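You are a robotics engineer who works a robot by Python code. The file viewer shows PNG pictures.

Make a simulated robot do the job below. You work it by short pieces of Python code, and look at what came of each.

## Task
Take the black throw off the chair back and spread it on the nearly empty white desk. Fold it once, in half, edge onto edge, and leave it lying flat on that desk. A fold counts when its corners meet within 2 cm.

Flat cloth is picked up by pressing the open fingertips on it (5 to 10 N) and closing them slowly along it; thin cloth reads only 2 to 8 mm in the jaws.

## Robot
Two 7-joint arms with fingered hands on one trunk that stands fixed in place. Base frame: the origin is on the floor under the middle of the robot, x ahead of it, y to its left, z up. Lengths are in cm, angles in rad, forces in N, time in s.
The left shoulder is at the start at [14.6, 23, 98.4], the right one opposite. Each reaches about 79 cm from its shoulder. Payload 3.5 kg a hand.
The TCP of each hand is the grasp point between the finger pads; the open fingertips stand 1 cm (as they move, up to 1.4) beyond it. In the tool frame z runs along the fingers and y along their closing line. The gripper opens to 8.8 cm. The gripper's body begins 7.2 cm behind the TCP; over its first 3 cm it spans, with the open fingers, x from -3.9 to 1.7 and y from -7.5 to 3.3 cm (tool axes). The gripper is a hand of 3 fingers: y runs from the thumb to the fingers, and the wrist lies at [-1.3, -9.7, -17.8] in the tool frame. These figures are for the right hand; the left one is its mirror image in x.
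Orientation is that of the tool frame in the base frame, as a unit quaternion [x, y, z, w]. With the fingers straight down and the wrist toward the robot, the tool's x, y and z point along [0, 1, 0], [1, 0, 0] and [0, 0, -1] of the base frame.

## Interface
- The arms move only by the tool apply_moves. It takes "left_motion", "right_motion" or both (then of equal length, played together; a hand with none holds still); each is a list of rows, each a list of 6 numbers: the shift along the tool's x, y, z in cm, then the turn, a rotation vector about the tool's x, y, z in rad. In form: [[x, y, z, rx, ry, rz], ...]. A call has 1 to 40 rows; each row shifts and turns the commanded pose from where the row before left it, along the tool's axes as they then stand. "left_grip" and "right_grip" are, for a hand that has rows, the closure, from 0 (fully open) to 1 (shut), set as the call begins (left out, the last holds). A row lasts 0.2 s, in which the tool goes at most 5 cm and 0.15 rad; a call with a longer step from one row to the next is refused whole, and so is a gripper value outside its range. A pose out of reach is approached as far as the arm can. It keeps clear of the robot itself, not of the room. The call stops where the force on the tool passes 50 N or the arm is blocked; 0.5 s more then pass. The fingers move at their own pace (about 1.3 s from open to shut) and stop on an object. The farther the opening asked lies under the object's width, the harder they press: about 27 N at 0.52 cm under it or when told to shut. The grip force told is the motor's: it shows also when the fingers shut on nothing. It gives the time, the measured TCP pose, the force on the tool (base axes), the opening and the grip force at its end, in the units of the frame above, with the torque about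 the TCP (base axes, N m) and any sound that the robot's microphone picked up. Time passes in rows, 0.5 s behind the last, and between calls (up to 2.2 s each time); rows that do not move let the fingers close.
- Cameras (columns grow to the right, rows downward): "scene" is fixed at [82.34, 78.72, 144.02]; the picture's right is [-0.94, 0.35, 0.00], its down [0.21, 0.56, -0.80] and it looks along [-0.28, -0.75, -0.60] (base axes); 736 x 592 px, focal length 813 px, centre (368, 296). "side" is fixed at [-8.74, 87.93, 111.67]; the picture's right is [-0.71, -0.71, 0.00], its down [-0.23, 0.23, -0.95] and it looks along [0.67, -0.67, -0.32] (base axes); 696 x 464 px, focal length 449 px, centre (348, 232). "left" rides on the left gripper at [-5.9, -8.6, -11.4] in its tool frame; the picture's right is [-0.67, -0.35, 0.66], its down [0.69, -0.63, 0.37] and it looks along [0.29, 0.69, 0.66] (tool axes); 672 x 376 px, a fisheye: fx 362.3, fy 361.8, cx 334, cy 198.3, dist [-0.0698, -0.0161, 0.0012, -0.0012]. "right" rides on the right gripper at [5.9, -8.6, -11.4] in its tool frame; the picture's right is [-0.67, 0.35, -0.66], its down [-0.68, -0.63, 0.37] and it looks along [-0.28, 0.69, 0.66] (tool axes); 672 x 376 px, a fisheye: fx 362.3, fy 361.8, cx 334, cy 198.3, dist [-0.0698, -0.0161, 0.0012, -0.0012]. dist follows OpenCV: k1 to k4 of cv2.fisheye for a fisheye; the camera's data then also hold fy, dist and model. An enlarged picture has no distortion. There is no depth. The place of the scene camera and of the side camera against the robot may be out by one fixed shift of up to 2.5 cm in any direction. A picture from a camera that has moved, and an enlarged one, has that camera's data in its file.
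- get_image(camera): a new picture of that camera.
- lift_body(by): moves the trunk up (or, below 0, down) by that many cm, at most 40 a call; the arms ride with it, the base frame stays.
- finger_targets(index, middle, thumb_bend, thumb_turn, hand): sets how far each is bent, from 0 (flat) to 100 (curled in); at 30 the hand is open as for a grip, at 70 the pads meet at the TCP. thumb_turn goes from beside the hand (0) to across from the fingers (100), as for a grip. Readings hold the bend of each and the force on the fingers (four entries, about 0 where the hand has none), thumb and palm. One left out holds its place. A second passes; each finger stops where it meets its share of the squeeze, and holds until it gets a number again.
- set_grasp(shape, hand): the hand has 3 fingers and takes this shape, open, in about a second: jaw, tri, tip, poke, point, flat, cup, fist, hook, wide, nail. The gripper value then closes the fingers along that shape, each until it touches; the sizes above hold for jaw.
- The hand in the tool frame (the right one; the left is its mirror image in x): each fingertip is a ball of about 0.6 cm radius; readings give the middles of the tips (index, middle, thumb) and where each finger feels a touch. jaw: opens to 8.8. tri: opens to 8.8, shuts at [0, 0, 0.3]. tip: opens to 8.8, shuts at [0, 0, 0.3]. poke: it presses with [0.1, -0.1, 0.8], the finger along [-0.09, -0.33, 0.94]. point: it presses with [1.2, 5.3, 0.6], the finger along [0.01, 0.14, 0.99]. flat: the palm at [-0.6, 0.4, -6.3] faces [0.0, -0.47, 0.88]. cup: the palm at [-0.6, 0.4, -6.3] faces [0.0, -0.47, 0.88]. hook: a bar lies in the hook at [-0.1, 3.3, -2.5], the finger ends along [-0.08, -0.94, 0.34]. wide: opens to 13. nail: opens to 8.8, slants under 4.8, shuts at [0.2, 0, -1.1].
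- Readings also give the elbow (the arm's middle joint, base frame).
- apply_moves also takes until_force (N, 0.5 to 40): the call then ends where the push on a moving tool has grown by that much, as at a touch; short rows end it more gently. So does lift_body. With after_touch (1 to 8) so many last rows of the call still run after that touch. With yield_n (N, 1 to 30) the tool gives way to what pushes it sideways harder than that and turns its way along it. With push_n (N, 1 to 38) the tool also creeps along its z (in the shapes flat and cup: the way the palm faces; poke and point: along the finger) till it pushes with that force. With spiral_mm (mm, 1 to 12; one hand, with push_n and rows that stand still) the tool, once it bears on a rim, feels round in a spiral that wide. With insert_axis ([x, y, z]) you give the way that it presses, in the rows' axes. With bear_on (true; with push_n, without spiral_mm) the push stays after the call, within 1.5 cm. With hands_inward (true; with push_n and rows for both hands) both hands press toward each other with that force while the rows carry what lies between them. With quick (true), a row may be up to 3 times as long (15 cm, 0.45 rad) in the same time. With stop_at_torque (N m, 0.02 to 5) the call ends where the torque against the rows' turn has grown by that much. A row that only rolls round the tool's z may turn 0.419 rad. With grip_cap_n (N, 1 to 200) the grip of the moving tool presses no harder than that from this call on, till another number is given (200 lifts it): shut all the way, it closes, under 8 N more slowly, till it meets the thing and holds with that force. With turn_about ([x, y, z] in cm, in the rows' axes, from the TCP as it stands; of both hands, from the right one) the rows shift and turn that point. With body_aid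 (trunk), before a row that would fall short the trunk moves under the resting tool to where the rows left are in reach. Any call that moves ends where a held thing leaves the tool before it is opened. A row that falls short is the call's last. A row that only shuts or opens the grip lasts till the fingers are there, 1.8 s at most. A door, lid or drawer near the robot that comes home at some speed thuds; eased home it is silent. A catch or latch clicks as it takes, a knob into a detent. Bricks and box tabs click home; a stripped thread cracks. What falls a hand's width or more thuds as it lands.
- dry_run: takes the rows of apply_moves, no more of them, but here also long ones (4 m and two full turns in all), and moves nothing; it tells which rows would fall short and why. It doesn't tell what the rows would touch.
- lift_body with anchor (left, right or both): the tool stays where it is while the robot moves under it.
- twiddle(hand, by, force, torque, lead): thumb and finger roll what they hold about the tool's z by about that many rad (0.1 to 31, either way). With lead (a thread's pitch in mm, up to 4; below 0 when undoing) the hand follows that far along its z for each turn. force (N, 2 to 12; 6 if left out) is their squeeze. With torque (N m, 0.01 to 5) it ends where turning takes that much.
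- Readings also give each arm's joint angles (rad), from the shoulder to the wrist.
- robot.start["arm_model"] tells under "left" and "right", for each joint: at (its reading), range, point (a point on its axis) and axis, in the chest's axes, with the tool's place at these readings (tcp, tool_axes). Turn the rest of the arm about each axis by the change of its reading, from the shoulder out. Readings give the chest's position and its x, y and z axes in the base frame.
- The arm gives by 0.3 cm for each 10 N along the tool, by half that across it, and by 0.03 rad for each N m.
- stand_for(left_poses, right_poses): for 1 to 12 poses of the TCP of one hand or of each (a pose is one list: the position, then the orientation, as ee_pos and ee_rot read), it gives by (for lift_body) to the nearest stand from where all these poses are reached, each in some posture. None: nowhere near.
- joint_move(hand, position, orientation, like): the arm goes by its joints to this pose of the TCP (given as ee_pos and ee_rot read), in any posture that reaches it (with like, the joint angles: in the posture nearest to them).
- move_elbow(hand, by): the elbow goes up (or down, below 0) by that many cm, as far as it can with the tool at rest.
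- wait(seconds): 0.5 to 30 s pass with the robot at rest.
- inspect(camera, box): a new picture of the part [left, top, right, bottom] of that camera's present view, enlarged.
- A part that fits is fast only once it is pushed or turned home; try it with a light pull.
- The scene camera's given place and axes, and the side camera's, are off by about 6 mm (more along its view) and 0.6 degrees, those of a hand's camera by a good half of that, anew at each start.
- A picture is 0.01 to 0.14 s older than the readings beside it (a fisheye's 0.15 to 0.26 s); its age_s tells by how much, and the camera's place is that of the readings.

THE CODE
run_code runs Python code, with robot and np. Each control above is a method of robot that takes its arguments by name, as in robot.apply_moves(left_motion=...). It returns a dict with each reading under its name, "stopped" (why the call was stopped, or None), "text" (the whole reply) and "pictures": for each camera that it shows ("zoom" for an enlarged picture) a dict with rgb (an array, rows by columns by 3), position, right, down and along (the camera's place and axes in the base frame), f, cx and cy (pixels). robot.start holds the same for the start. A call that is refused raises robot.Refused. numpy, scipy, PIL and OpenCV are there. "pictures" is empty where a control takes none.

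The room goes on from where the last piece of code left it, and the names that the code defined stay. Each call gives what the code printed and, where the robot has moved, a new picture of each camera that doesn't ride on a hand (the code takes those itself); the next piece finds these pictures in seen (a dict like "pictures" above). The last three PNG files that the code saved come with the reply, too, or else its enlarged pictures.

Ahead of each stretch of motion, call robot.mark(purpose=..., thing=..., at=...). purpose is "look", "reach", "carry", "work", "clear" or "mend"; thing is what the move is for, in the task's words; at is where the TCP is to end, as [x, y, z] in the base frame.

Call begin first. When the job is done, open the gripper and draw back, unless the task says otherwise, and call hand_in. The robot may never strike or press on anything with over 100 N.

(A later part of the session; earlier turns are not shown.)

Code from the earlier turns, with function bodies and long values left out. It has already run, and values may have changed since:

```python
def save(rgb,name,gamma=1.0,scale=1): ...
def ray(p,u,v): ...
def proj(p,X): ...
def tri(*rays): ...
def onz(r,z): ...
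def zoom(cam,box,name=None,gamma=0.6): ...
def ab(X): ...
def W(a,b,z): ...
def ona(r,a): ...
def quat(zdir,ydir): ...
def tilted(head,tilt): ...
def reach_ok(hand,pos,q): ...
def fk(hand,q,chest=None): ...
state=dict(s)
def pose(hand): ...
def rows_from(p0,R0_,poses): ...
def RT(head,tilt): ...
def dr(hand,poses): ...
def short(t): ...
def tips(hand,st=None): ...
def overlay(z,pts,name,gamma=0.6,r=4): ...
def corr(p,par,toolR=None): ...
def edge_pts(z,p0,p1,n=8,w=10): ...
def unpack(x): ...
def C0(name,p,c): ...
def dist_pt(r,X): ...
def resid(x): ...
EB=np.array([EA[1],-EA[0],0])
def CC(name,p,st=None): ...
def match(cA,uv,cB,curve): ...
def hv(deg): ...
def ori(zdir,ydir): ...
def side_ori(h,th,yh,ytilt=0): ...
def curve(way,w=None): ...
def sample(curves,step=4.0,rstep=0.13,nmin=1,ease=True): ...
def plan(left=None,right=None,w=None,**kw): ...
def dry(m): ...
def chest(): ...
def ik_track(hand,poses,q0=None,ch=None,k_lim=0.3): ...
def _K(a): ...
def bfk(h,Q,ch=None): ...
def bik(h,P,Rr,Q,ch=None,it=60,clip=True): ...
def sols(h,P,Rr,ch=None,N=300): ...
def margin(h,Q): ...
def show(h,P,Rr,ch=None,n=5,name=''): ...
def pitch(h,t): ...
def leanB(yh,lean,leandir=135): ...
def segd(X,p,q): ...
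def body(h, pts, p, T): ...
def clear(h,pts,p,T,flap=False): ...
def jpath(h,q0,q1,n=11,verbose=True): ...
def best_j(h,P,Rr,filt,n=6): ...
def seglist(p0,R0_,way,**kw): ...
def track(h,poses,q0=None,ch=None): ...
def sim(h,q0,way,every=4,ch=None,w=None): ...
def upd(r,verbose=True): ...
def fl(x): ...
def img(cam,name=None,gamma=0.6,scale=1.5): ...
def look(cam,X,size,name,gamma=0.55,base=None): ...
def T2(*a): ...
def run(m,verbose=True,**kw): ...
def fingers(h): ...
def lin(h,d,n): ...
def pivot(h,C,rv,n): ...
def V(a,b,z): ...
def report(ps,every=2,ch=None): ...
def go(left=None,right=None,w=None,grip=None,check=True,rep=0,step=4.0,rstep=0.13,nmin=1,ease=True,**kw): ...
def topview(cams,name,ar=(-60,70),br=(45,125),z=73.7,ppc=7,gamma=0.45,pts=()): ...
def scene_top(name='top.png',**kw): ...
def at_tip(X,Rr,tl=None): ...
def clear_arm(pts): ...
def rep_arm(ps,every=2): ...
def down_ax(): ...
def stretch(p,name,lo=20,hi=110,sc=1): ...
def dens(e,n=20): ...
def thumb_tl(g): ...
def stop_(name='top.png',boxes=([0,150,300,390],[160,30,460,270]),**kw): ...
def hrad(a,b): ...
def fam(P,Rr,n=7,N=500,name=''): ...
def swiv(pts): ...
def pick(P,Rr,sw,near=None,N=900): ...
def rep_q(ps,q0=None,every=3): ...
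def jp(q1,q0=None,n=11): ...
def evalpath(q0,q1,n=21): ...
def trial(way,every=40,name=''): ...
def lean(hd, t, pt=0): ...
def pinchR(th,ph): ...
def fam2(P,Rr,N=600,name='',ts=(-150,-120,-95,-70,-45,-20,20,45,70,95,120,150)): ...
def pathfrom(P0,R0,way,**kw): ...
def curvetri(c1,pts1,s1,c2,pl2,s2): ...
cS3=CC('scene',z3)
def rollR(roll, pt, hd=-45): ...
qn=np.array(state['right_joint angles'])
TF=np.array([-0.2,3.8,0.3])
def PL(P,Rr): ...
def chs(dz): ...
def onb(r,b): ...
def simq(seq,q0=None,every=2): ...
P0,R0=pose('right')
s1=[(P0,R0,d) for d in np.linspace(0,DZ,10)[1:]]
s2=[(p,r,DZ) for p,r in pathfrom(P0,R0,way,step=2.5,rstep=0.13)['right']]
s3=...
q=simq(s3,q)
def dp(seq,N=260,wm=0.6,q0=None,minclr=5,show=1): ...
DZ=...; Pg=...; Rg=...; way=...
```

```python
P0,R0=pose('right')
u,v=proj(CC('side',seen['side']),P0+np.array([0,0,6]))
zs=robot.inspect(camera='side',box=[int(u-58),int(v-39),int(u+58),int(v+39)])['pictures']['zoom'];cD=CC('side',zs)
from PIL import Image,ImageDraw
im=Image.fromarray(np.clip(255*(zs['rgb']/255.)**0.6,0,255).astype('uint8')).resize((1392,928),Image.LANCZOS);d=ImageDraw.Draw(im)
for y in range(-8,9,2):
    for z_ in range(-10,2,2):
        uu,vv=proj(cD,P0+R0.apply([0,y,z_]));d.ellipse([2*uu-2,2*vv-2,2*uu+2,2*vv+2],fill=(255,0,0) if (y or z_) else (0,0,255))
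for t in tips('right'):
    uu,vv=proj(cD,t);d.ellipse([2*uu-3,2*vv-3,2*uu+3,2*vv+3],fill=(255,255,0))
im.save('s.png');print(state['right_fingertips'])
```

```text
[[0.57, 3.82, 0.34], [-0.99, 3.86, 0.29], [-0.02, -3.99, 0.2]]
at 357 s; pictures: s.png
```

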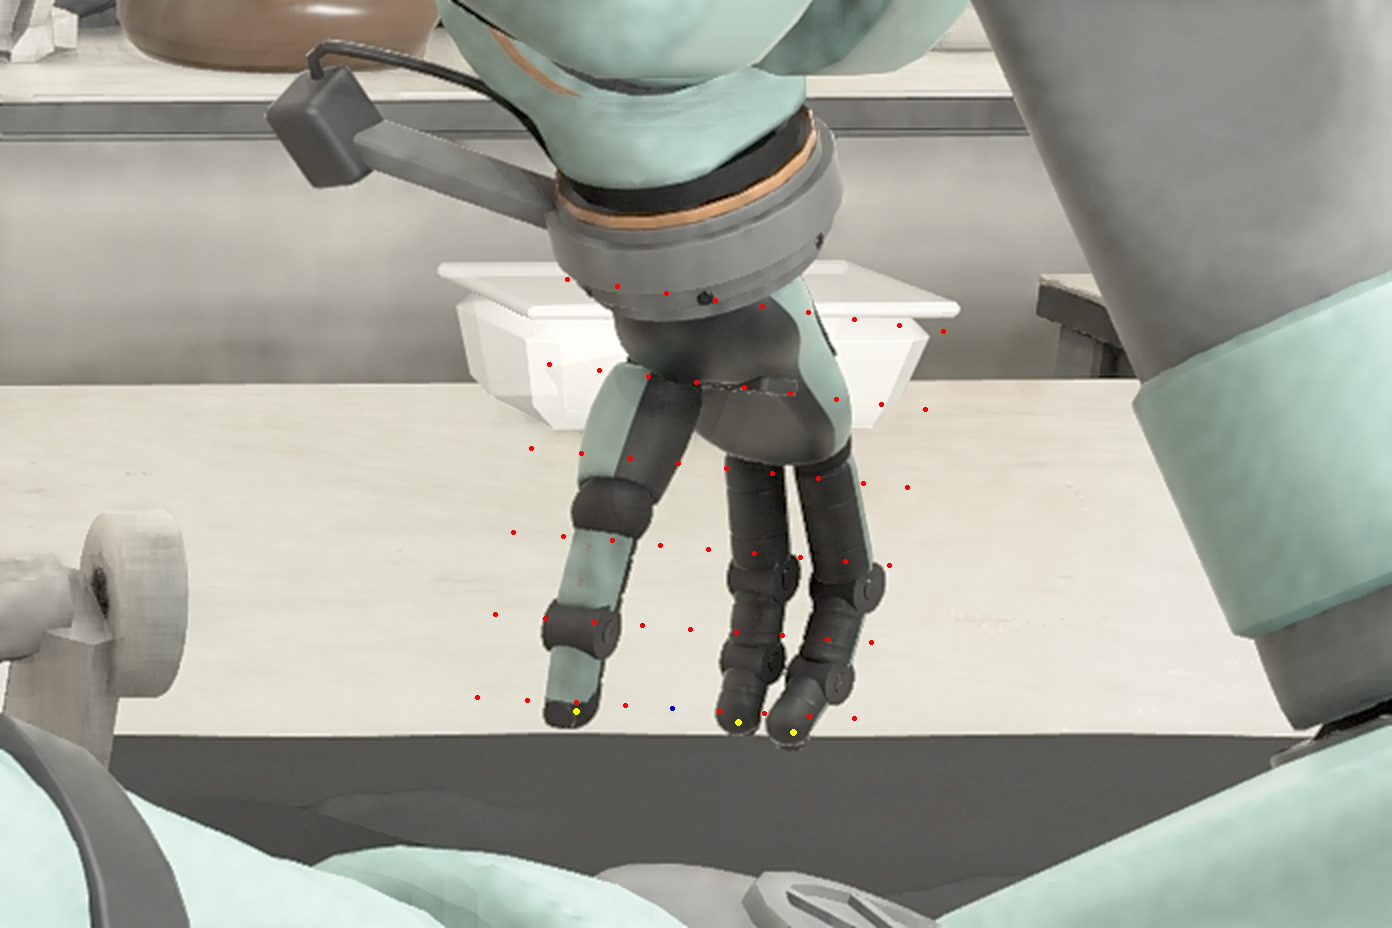

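```python
TI=np.array([0.5,4.9,0.2])
for hd,pt_,roll in [(-105,-10,0),(-105,-3,0),(-105,-5,-12),(-95,-5,-10),(-110,-12,0)]:
    Rr=rollR(roll,pt_,hd)
    e1=at_tip(W(-5,57.3,76),Rr,TI);e2=at_tip(W(-5,57.6,71.2),Rr,TI);e3=at_tip(W(-1,58.0,71.2),Rr,TI)
    m,ps=plan(right=[e1,e2,e3],step=2.5)
    print(hd,pt_,roll,'thumb',ab(e2[0]+Rr.apply([0,-5,0.1])),ab(e3[0]+Rr.apply([0,-5,0.1])));dry(m);q=rep_q(ps,every=3)
```

```text
-105 -10 0 thumb [ 3.2 52.3 73. ] [ 7.2 52.7 73. ]
12 rows: ['every row is in reach']
2 [ 3.  57.6 81.1] el [-19.  45. 108.] sw51 [ 0.9   2.45 -0.25  2.28  2.6  -1.9   3.  ] e0.0 desk 22.2 chair 25.7
5 [-0.8 54.6 78.2] el [-21.  42. 108.] sw49 [ 1.1   2.53 -0.51  2.48  2.5  -1.77  3.  ] e0.0 desk 20.3 chair 27.4
8 [-1.1 54.7 72.4] el [-18.  44. 109.] sw42 [ 0.86  2.52 -0.52  2.51  2.24 -1.48  3.  ] e0.6 desk 15.0 chair 25.7
11 [ 2.9 55.2 72.2] el [-13.  45. 110.] sw35 [ 0.55  2.57 -0.22  2.43  2.31 -1.38  3.  ] e0.5 desk 14.4 chair 21.8
-105 -3 0 thumb [ 3.3 52.2 71.8] [ 7.3 52.6 71.8]
12 rows: ['right hand would fall short: row 6, 7, 11 (row 6: joint 2, 7 at its end (1 is at the shoulder); short by 1.7 cm and 0.035 rad; another posture of the arm reaches the last pose; with body_aid the robot looks for a place from which the rows are in reach)']
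2 [ 3.  57.6 81. ] el [-18.  44. 109.] sw47 [ 0.83  2.49 -0.2   2.28  2.58 -1.87  3.  ] e0.0 desk 21.9 chair 25.5
5 [-0.7 54.6 77.7] el [-18.  42. 110.] sw42 [ 0.89  2.57 -0.36  2.49  2.47 -1.7   3.  ] e0.9 desk 19.2 chair 26.9
8 [-1.  54.7 71.8] el [-14.  45. 110.] sw34 [ 0.58  2.57 -0.32  2.51  2.21 -1.4   3.  ] e1.5 desk 13.5 chair 23.9
11 [ 3.  55.1 71.7] el [-11.  47. 110.] sw34 [ 0.38  2.57 -0.08  2.43  2.3  -1.39  3.  ] e2.2 desk 13.2 chair 20.8
-105 -5 -12 thumb [ 3.3 52.3 70.4] [ 7.3 52.7 70.4]
12 rows: ['right hand would fall short: row 5, 6, 7, 10, 12 (row 5: joint 2, 7 at its end (1 is at the shoulder); short by 2.2 cm and 0.052 rad; another posture of the arm reaches the last pose; with body_aid the robot looks for a place from which the rows are in reach)']
2 [ 3.1 57.6 80.7] el [-16.  44. 110.] sw43 [ 0.72  2.53 -0.13  2.26  2.6  -1.88  3.  ] e0.0 desk 21.2 chair 25.1
5 [-0.6 54.6 77.2] el [-14.  44. 110.] sw38 [ 0.65  2.57 -0.19  2.44  2.52 -1.75  3.  ] e1.8 desk 17.3 chair 25.3
8 [-1.  54.7 71.2] el [-10.  48. 109.] sw32 [ 0.33  2.57 -0.11  2.46  2.31 -1.5   3.  ] e2.8 desk 11.6 chair 20.8
11 [ 3.  55.1 71. ] el [ -8.  49. 108.] sw34 [ 0.17  2.57  0.08  2.35  2.41 -1.54  3.  ] e2.7 desk 11.1 chair 17.6
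-95 -5 -10 thumb [ 2.3 50.9 70.9] [ 6.3 51.3 70.9]
12 rows: ['right hand would fall short: row 7, 8, 10, 12 (row 7: joint 2, 4, 7 at its end (1 is at the shoulder); short by 0.9 cm and 0.017 rad; another posture of the arm reaches the last pose; with body_aid the robot looks for a place from which the rows are in reach)']
2 [ 2.8 57.3 80.9] el [-18.  45. 109.] sw48 [ 0.81  2.46 -0.16  2.29  2.59 -1.94  3.  ] e0.0 desk 21.8 chair 25.6
5 [-1.1 54.  77.6] el [-17.  43. 110.] sw41 [ 0.84  2.56 -0.28  2.51  2.47 -1.81  3.  ] e0.1 desk 19.4 chair 26.3
8 [-1.6 54.  71.5] el [-12.  46. 110.] sw34 [ 0.48  2.57 -0.2   2.51  2.19 -1.52  3.  ] e1.2 desk 13.4 chair 21.8
11 [ 2.5 54.5 71.2] el [ -9.  48. 109.] sw34 [ 0.28  2.57  0.04  2.44  2.28 -1.54  3.  ] e1.6 desk 13.1 chair 18.6
-110 -12 0 thumb [ 3.6 53.1 73.4] [ 7.6 53.5 73.4]
13 rows: ['right hand would fall short: row 13 (row 13: joint 2, 7 at its end (1 is at the shoulder); short by 0.9 cm and 0.017 rad; another posture of the arm reaches the last pose; with body_aid the robot looks for a place from which the rows are in reach)']
2 [ 3.4 58.1 81.2] el [-18.  45. 108.] sw50 [ 0.86  2.46 -0.22  2.24  2.61 -1.89  3.  ] e0.0 desk 22.2 chair 25.4
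5 [-0.3 55.2 78.7] el [-20.  42. 109.] sw48 [ 1.06  2.54 -0.48  2.42  2.55 -1.75  3.  ] e0.0 desk 20.6 chair 27.2
8 [-1.  55.  73.6] el [-18.  43. 109.] sw42 [ 0.89  2.54 -0.53  2.49  2.34 -1.5   3.  ] e0.1 desk 15.8 chair 25.8
11 [ 1.5 55.4 72.4] el [-15.  45. 110.] sw36 [ 0.65  2.57 -0.34  2.44  2.34 -1.38  3.  ] e0.4 desk 14.4 chair 23.1
12 [ 3.1 55.5 72.4] el [-13.  46. 110.] sw35 [ 0.55  2.57 -0.24  2.4   2.37 -1.37  3.  ] e0.6 desk 14.2 chair 21.5
at 357 s; pictures: scene, side
```

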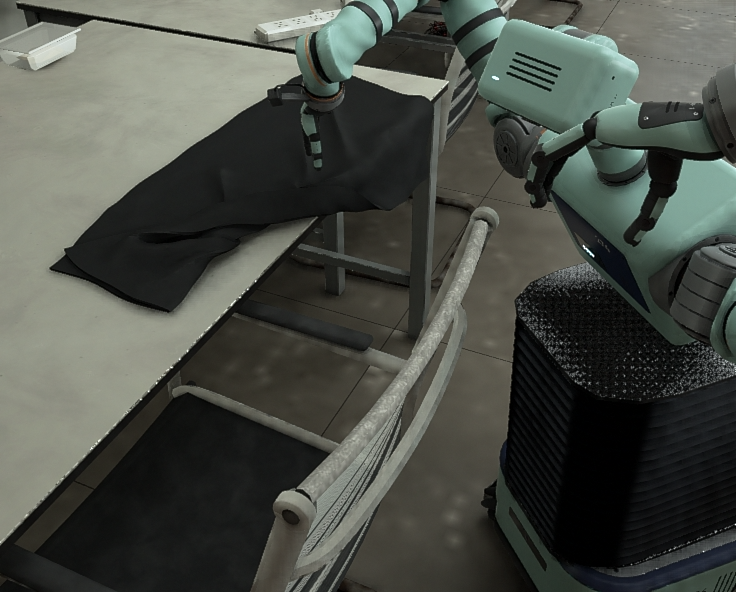

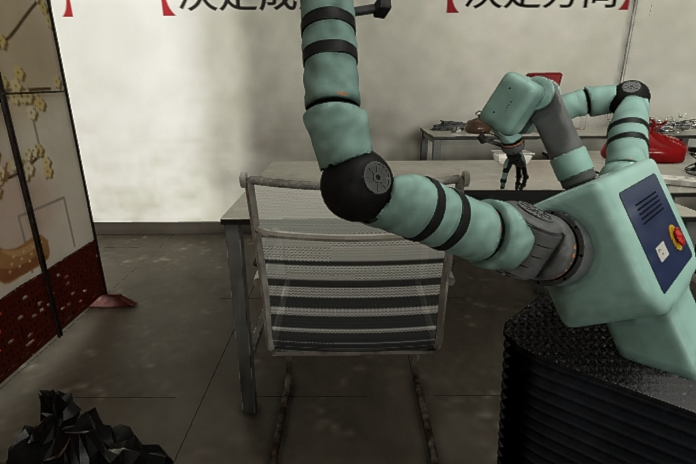

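```python
Rm=pitch(-101,-11)
e1=at_tip(W(-3.2,57.6,77),Rm,TI);e2=at_tip(W(-3.4,57.6,71.6),Rm,TI)
robot.mark(purpose="reach",thing="middle of the black throw's near edge",at=fl(e2[0]))
r=go(right=[e1,e2],step=2.0,grip=0.0);fingers('right')
zr=robot.inspect(camera='right',box=[200,130,460,376])['pictures']['zoom'];cRz=CC('right',zr);stretch(zr,'r.png',10,90,1.4)
z3=robot.inspect(camera='scene',box=[290,140,415,240])['pictures']['zoom'];cS3=CC('scene',z3);stretch(z3,'z2.png',10,110,1.4)
zl=robot.inspect(camera='left',box=[585,30,630,75])['pictures']['zoom'];cL=CC('left',zl);stretch(zl,'l.png',10,90,1.3)
```

```text
stopped: None t 359.8
left [ 58.4  10.6 112.2] F [0.0, 0.1, 0.0] w 6.29 gf 0.0 q [ 2.45  1.72 -0.68  1.44  2.86 -2.21  0.77] elb [ 55.  -14.7 100.1]
right [ 0.4 54.7 72.8] F [0.9, -0.2, 0.4] w 8.75 gf 0.0 q [ 0.89  2.48 -0.48  2.52  2.26 -1.53  3.  ] elb [-18.6  44.2 108.3]
["right joints allow a turn about the tool's z of: [0.0, 0.0]"]
right tips [array([-3.4, 57.8, 71.7]), array([-4.2, 56.5, 71.6]), array([ 4.5, 52. , 73.7])] ff [0.1, 0.0, 0.0, 0.0, 0.0, 0.1] bend [30.0, 30.0, 33.0, 97.0]
at 360 s; pictures: scene, side, r.png, z2.png, l.png
```

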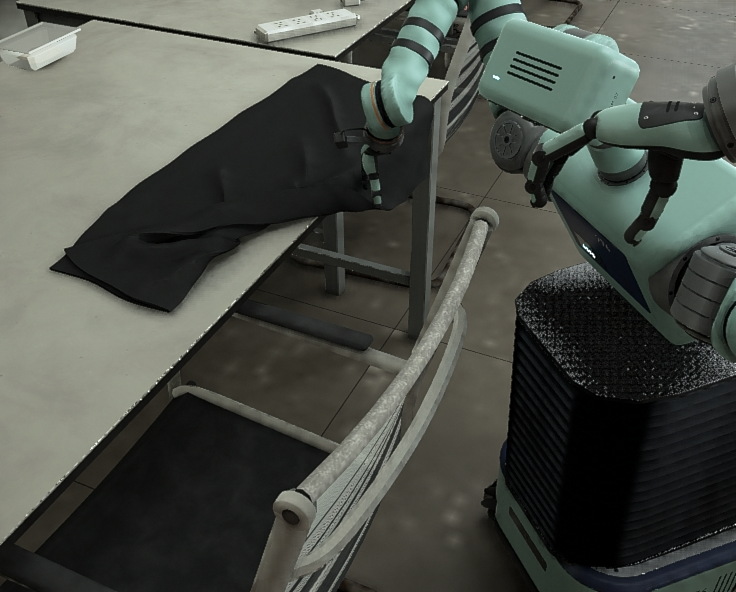

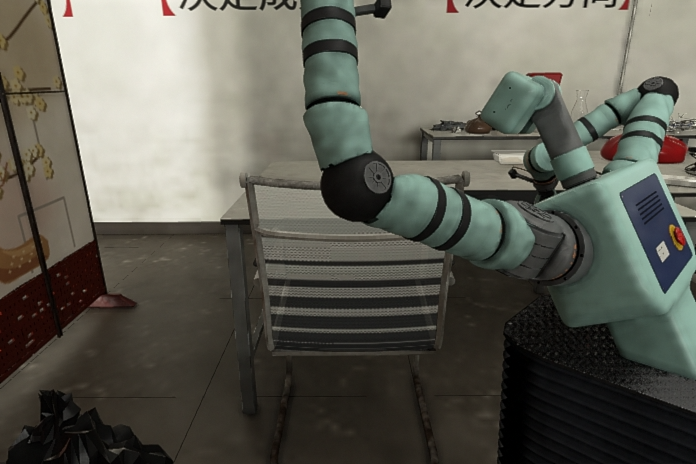

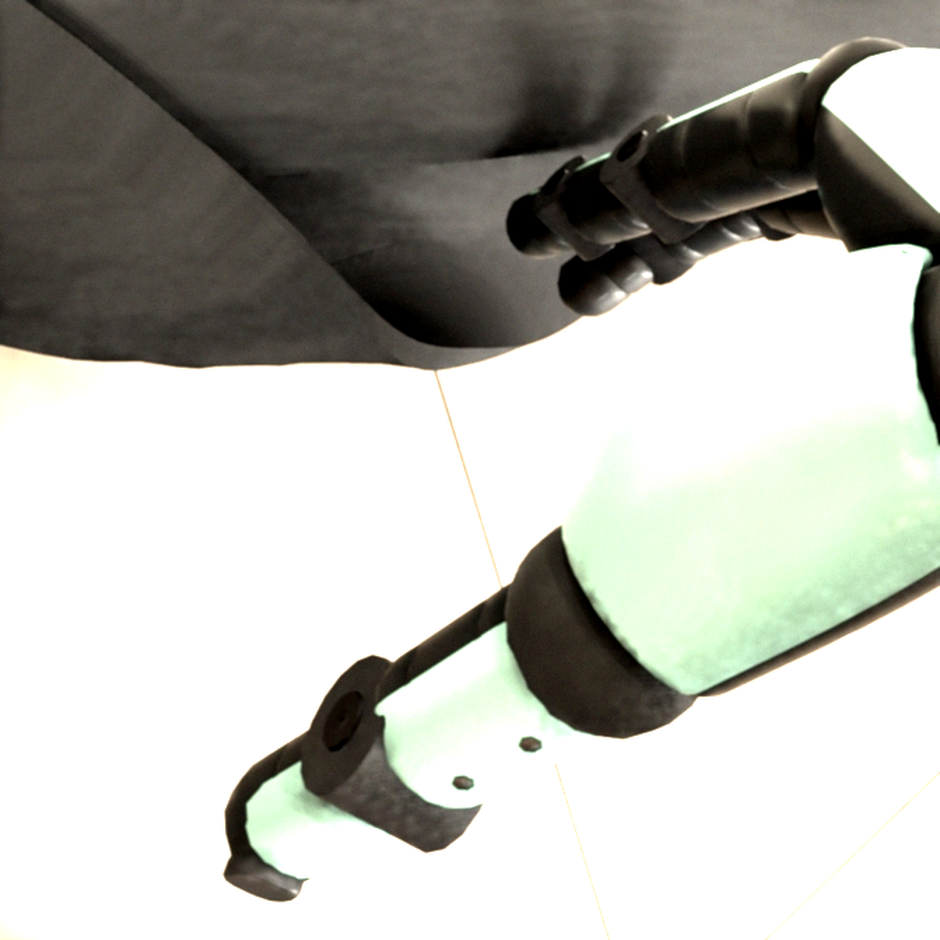

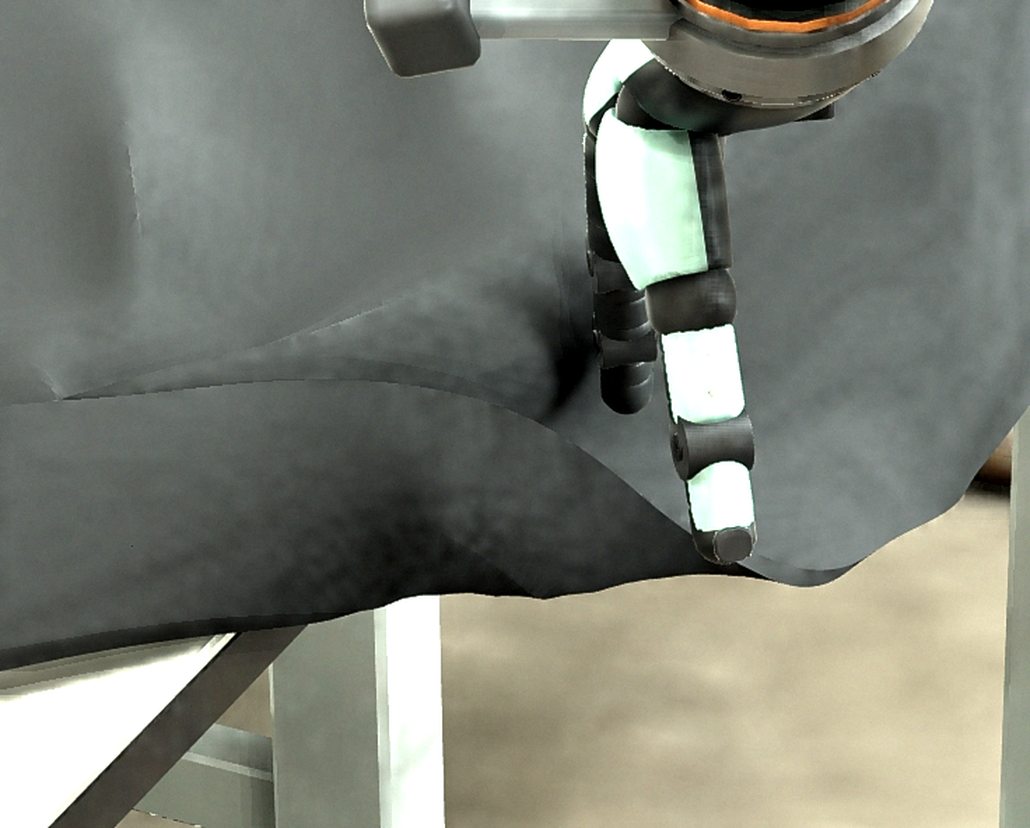

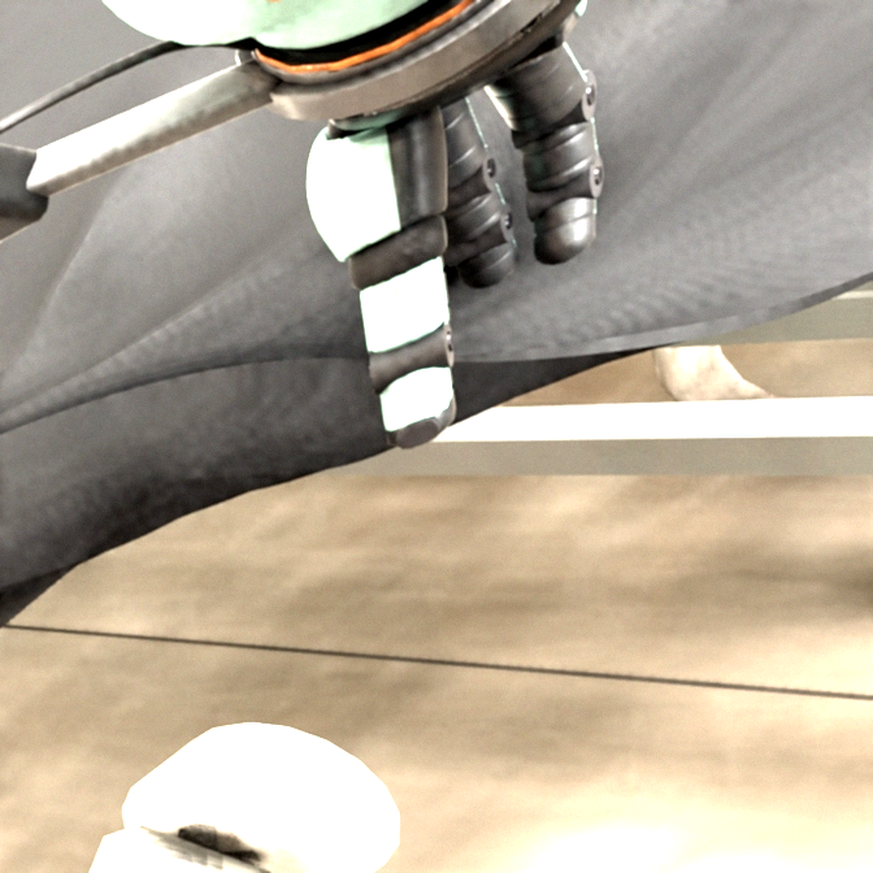

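```python
print('tips in pics',[(proj(cRz,t)*1.4).round(0) for t in tips('right')],[(proj(cS3,t)*1.4).round(0) for t in tips('right')],[(proj(cL,t)*1.3).round(0) for t in tips('right')])
curvetri(cS3,[(300,380),(380,381),(450,392),(500,406),(545,425),(590,455),(640,495),(690,533),(750,567),(805,586)],1.4,cRz,[(25,0),(130,82),(200,140),(260,190),(330,262),(385,322),(410,342),(445,349),(520,346),(585,316)],1.4)
print('silhouette');curvetri(cS3,[(300,625),(385,605),(440,595),(545,598),(620,583),(700,575)],1.4,cRz,[(0,347),(100,360),(200,367),(330,362),(435,370)],1.4)
```

```text
tips in pics [array([548., 226.]), array([595., 287.]), array([289., 821.])] [array([634., 393.]), array([699., 394.]), array([729., 540.])] [array([489., 256.]), array([562., 234.]), array([416., 415.])]
(300, 380) (array([ 5.6, 60.8, 75.8]), [0.33, 0.33]) [25.  0.]
(380, 381) (array([ 4.9, 59.7, 75.8]), [0.01, 0.01]) [120.  74.]
(450, 392) (array([ 3.6, 58.7, 75.1]), [0.0, 0.0]) [241. 174.]
(500, 406) (array([ 2.7, 58.1, 74.5]), [0.01, 0.01]) [305. 236.]
(545, 425) (array([ 1.8, 57.3, 73.7]), [0.01, 0.01]) [352. 286.]
(590, 455) (array([ 0.8, 56.9, 72.5]), [0.0, 0.0]) [387. 324.]
(640, 495) (array([-0.9, 56.4, 70.8]), [0.0, 0.0]) [423. 345.]
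(690, 533) (array([-3. , 56.2, 68.8]), [0.01, 0.01]) [457. 349.]
(750, 567) (array([-5.7, 56. , 66.5]), [0.0, 0.0]) [500. 347.]
(805, 586) (array([-8.6, 55.9, 64.5]), [0.01, 0.01]) [540. 337.]
silhouette
(300, 625) (array([ 6.1, 59.3, 70.8]), [1.58, 1.58]) [  0. 347.]
(385, 605) (array([ 5.7, 58.6, 71.2]), [0.68, 0.68]) [  0. 347.]
(440, 595) (array([ 5.5, 58.1, 71.4]), [0.1, 0.1]) [  0. 347.]
(545, 598) (array([ 2.5, 57.1, 69.9]), [0.0, 0.0]) [197. 367.]
(620, 583) (array([-0.3, 56.6, 68.9]), [0.0, 0.0]) [331. 362.]
(700, 575) (array([-3. , 55.9, 67.8]), [0.01, 0.01]) [432. 370.]
at 360 s; pictures: none, as the robot has not moved
```

```python
Rm2=pitch(-95,-12)
e3=at_tip(W(1.9,57.95,71.2),Rm2,TI)
robot.mark(purpose="reach",thing="middle of the black throw's near edge",at=fl(e3[0]))
r=go(right=[e3],step=0.7,ease=False,until_force=8);fingers('right')
zr=robot.inspect(camera='right',box=[200,130,460,376])['pictures']['zoom'];cRz=CC('right',zr);stretch(zr,'r.png',5,80,1.4)
z3=robot.inspect(camera='scene',box=[290,140,415,240])['pictures']['zoom'];cS3=CC('scene',z3);stretch(z3,'z2.png',10,110,1.4)
zl=robot.inspect(camera='left',box=[585,30,630,75])['pictures']['zoom'];cL=CC('left',zl);stretch(zl,'l.png',10,90,1.3)
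```

```text
stopped: None t 362.2
left [ 58.4  10.6 112.2] F [-1.0, 0.0, 0.4] w 6.29 gf 0.1 q [ 2.46  1.71 -0.68  1.44  2.86 -2.22  0.77] elb [ 54.7 -14.8 100.4]
right [ 5.2 54.6 72.4] F [0.5, 0.1, 1.1] w 8.75 gf 0.0 q [ 0.6   2.45 -0.13  2.46  2.29 -1.51  3.02] elb [-15.   46.7 108.4]
["right joints allow a turn about the tool's z of: [0.0, -0.175]"]
right tips [array([ 1.7, 58. , 71.2]), array([ 0.9, 56.9, 71.1]), array([ 9. , 51.4, 73.3])] ff [0.1, 0.0, 0.1, 0.0, 0.1, 0.1] bend [30.0, 30.0, 33.0, 97.0]
at 362 s; pictures: scene, side, r.png, z2.png, l.png
```

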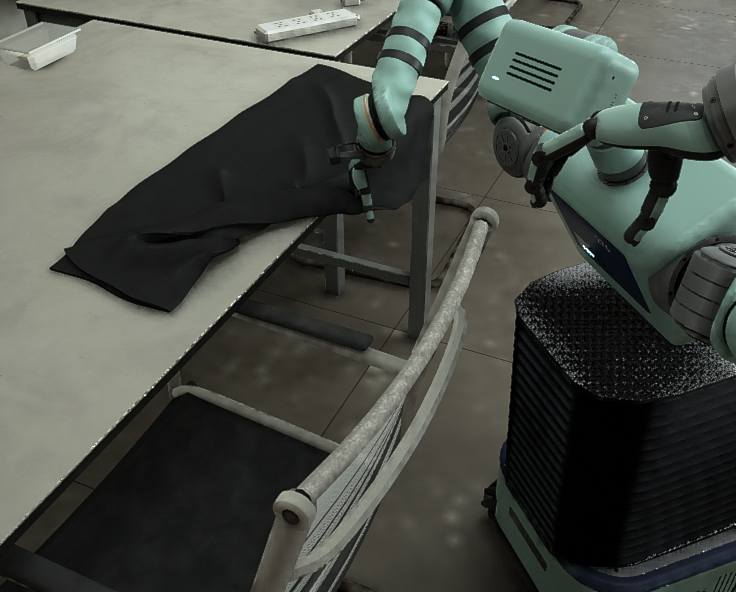

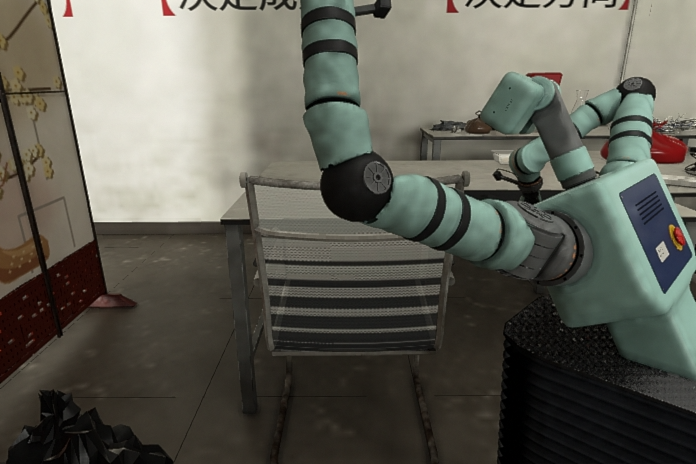

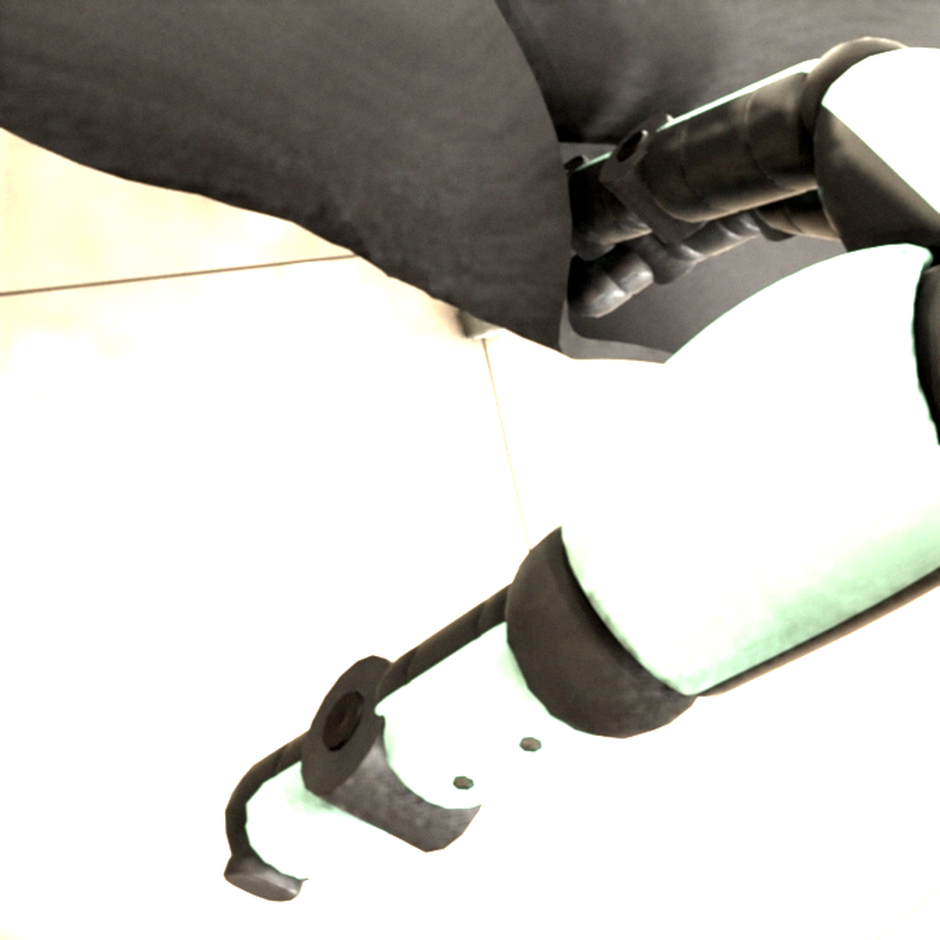

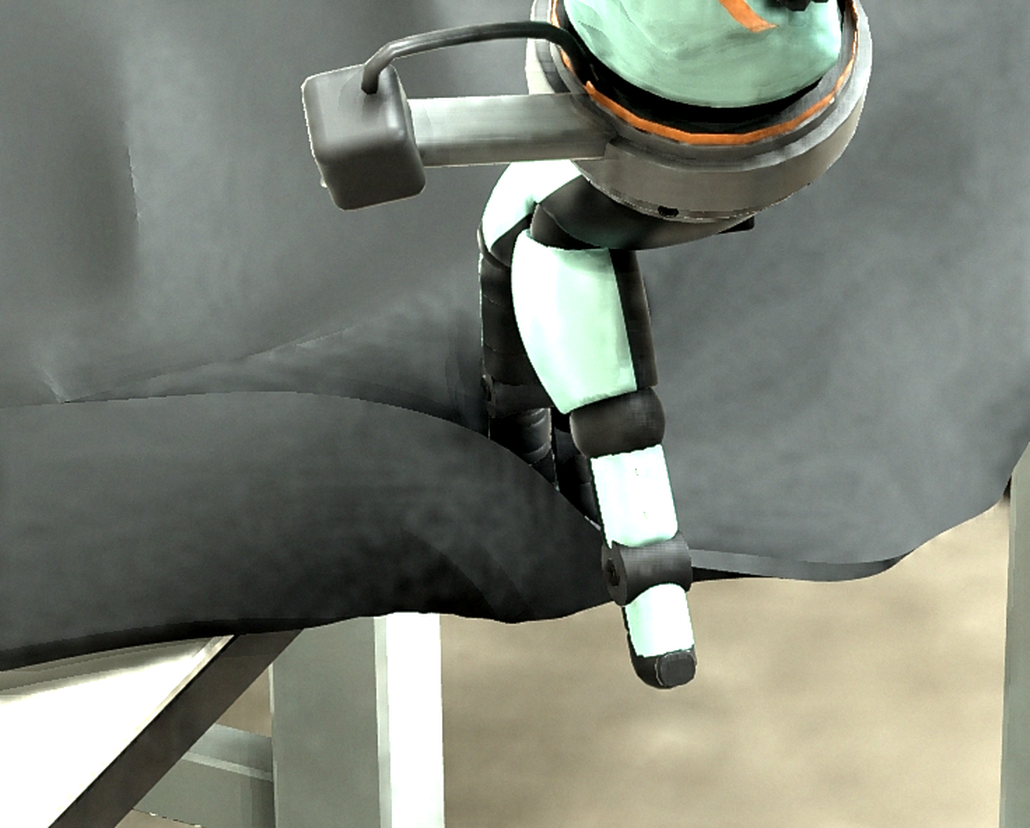

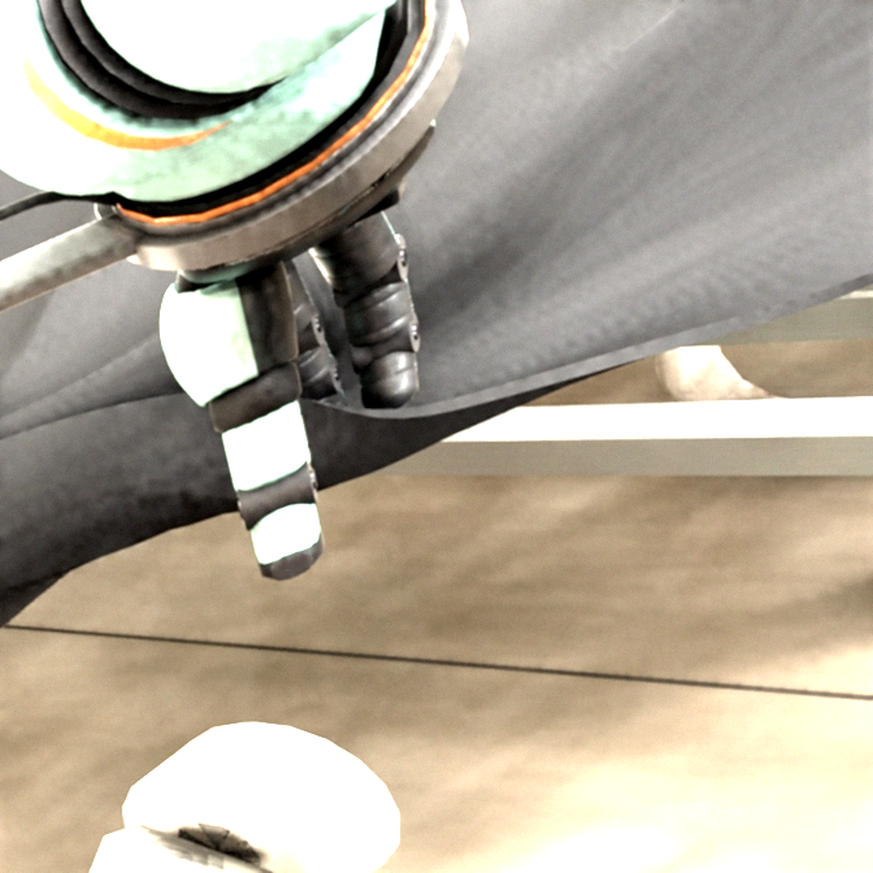

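```python
P,Rr=pose('right')
robot.mark(purpose="reach",thing="middle of the black throw's near edge",at=fl(P+Rr.apply([0,2.0,0.2])))
rows=[[0,0,0,0,0,0]]+[[0,0.4,0.04,0,0,0]]*5+[[0]*6]*5
r=run({'right_motion':rows},right_grip=1.0);fingers('right')
zr=robot.inspect(camera='right',box=[200,130,460,376])['pictures']['zoom'];cRz=CC('right',zr);stretch(zr,'r.png',5,80,1.4)
z3=robot.inspect(camera='scene',box=[290,140,415,240])['pictures']['zoom'];cS3=CC('scene',z3);stretch(z3,'z2.png',10,110,1.4)
zl=robot.inspect(camera='left',box=[585,30,630,75])['pictures']['zoom'];cL=CC('left',zl);stretch(zl,'l.png',10,90,1.3)
```

```text
stopped: None t 367.3
left [ 58.4  10.6 112.2] F [-0.3, 0.1, 0.6] w 6.29 gf 0.0 q [ 2.45  1.71 -0.68  1.44  2.86 -2.21  0.77] elb [ 54.7 -14.8 100.4]
right [ 3.8 55.7 71.7] F [1.1, -0.4, 0.3] w 0.0 gf 27.0 q [ 0.66  2.43 -0.26  2.45  2.22 -1.49  2.97] elb [-16.5  47.  107.9]
["right joints allow a turn about the tool's z of: [0.175, -0.175]"]
right tips [array([ 4.1, 56.3, 71.3]), array([ 3.8, 54.5, 72. ]), array([ 4.5, 55.2, 71.5])] ff [0.0, 0.0, 0.1, 0.0, 0.1, 0.0] bend [70.0, 75.0, 69.0, 100.0]
at 368 s; pictures: scene, side, r.png, z2.png, l.png
```

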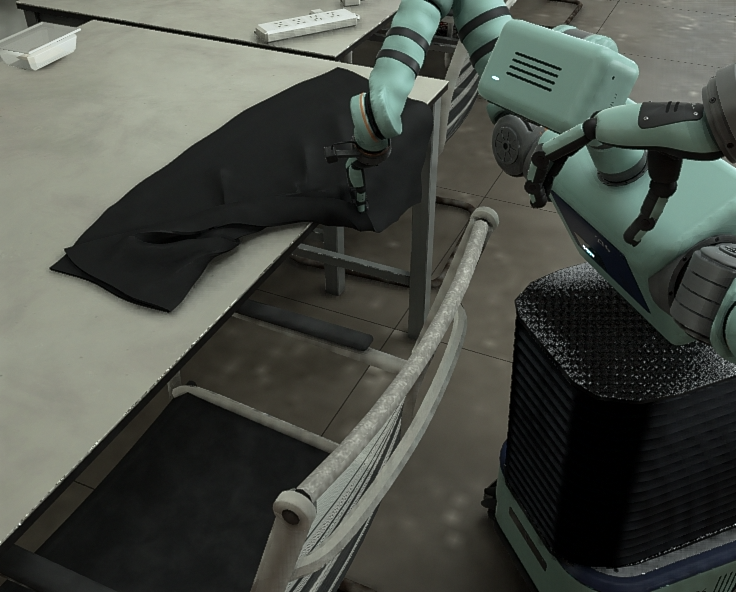

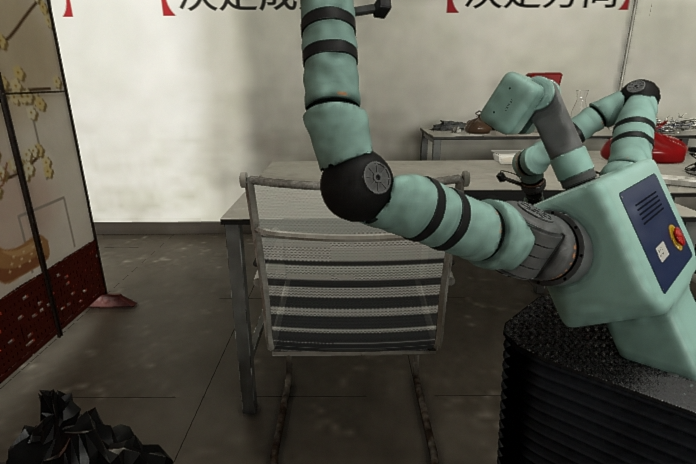

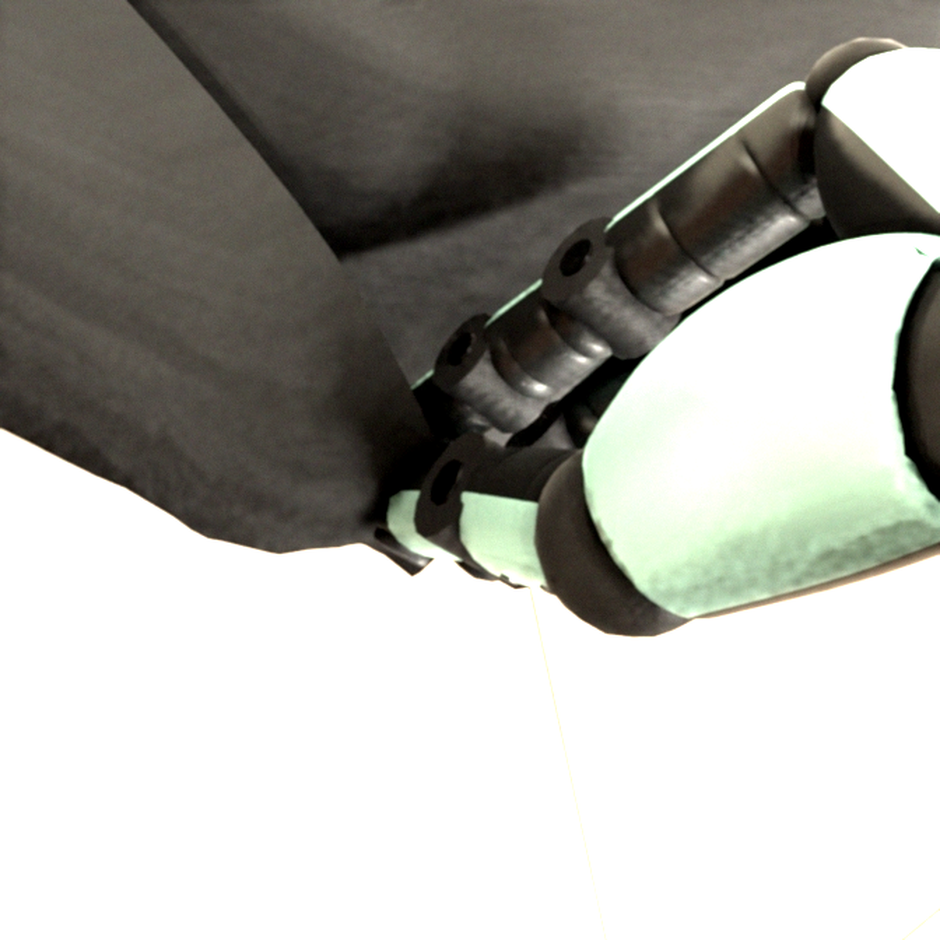

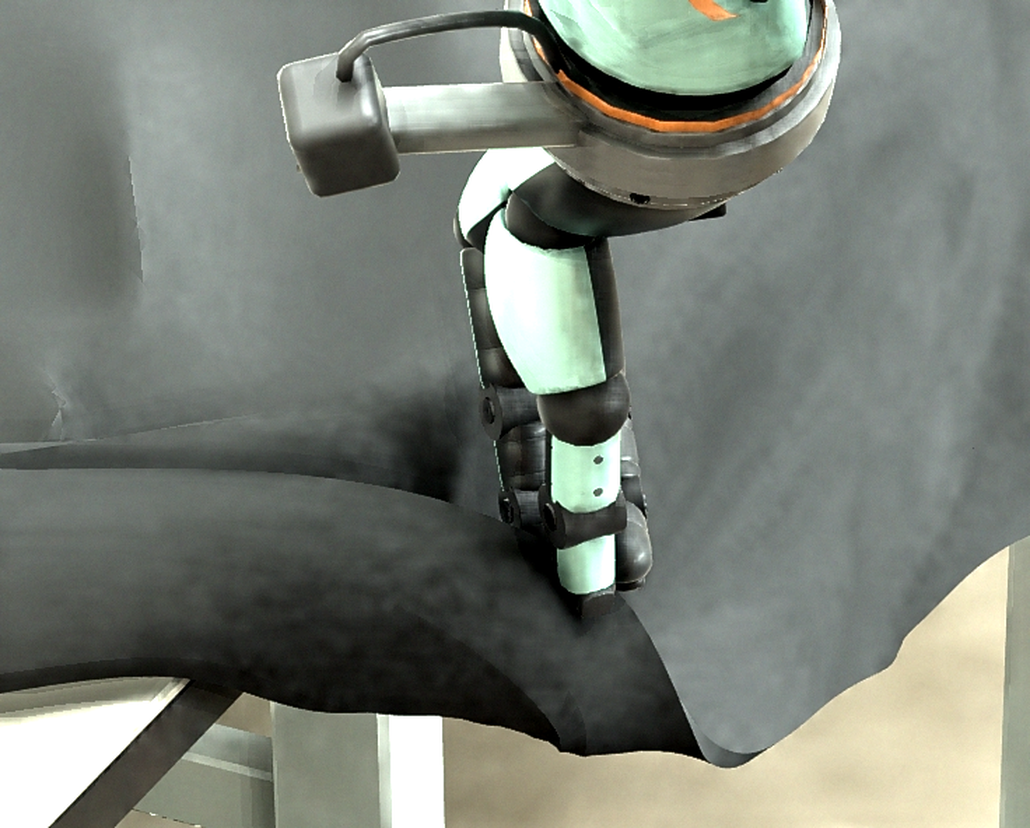

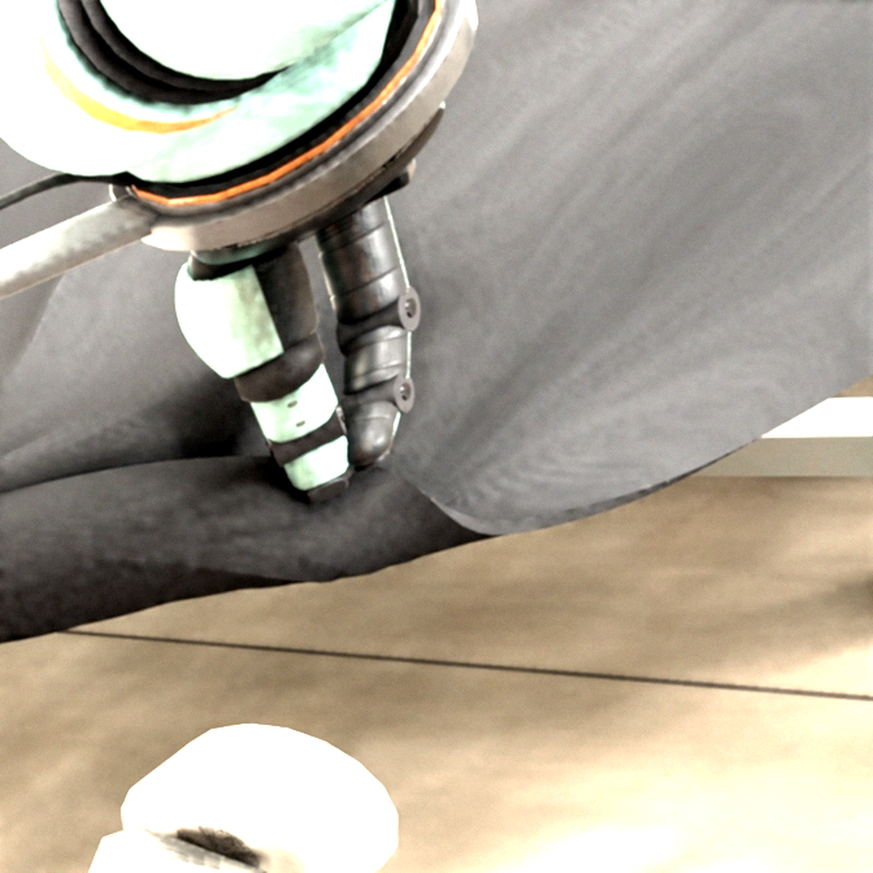

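```python
cs=stop_()
zr=robot.inspect(camera='right',box=[270,220,370,310])['pictures']['zoom'];cRz=CC('right',zr);stretch(zr,'r.png',0,110,1.3)
z3=robot.inspect(camera='scene',box=[335,185,395,235])['pictures']['zoom'];cS3=CC('scene',z3);stretch(z3,'z2.png',10,140,1.3)
print(state['right_fingertips'],state['text'][-900:])
```

```text
[[0.68, 0.27, 0.35], [-0.93, -0.75, -0.16], [0.05, -0.74, 0.35]] 0, 97.0]
left_finger forces: [0.1, 0.1, 0.1, 0.0, 0.1, 0.0]
left_fingertips: [[-0.5, 4.93, 0.2], [0.91, 4.97, 0.31], [0.03, -5.03, 0.17]]
left_joint angles: [2.435, 1.662, -0.901, 1.698, 2.868, -2.663, 1.775]
left_elbow: [24.47, 48.65, 111.48]
right_ee_pos: [49.33, -8.04, 108.51]
right_ee_rot: [0.706, 0.708, -0.001, 0.0]
right_ft_force: [-0.8, 0.1, -1.0]
right_torque: [-0.02, -0.01, -0.01]
right_grip_width: 8.75
right_grip_force: 0.1
right_shape: jaw
right_bend: [30.0, 30.0, 30.0, 97.0]
right_finger forces: [0.0, 0.0, 0.0, 0.0, 0.0, 0.1]
right_fingertips: [[0.54, 4.89, 0.25], [-0.9, 5.0, 0.32], [-0.03, -5.01, 0.04]]
right_joint angles: [2.709, 1.136, -1.429, 1.871, -2.03, 1.974, -2.473]
right_elbow: [32.15, -36.43, 118.92]
trunk travel left (down, up): [-6.9, 38.5]
chest position: [8.81, 0.08, 97.12]
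chest axes: [[0.924, 0.0001, -0.3823], [-0.0004, 1.0, -0.0008], [0.3823, 0.0009, 0.924]]
at 368 s; pictures: top.png, r.png, z2.png
```

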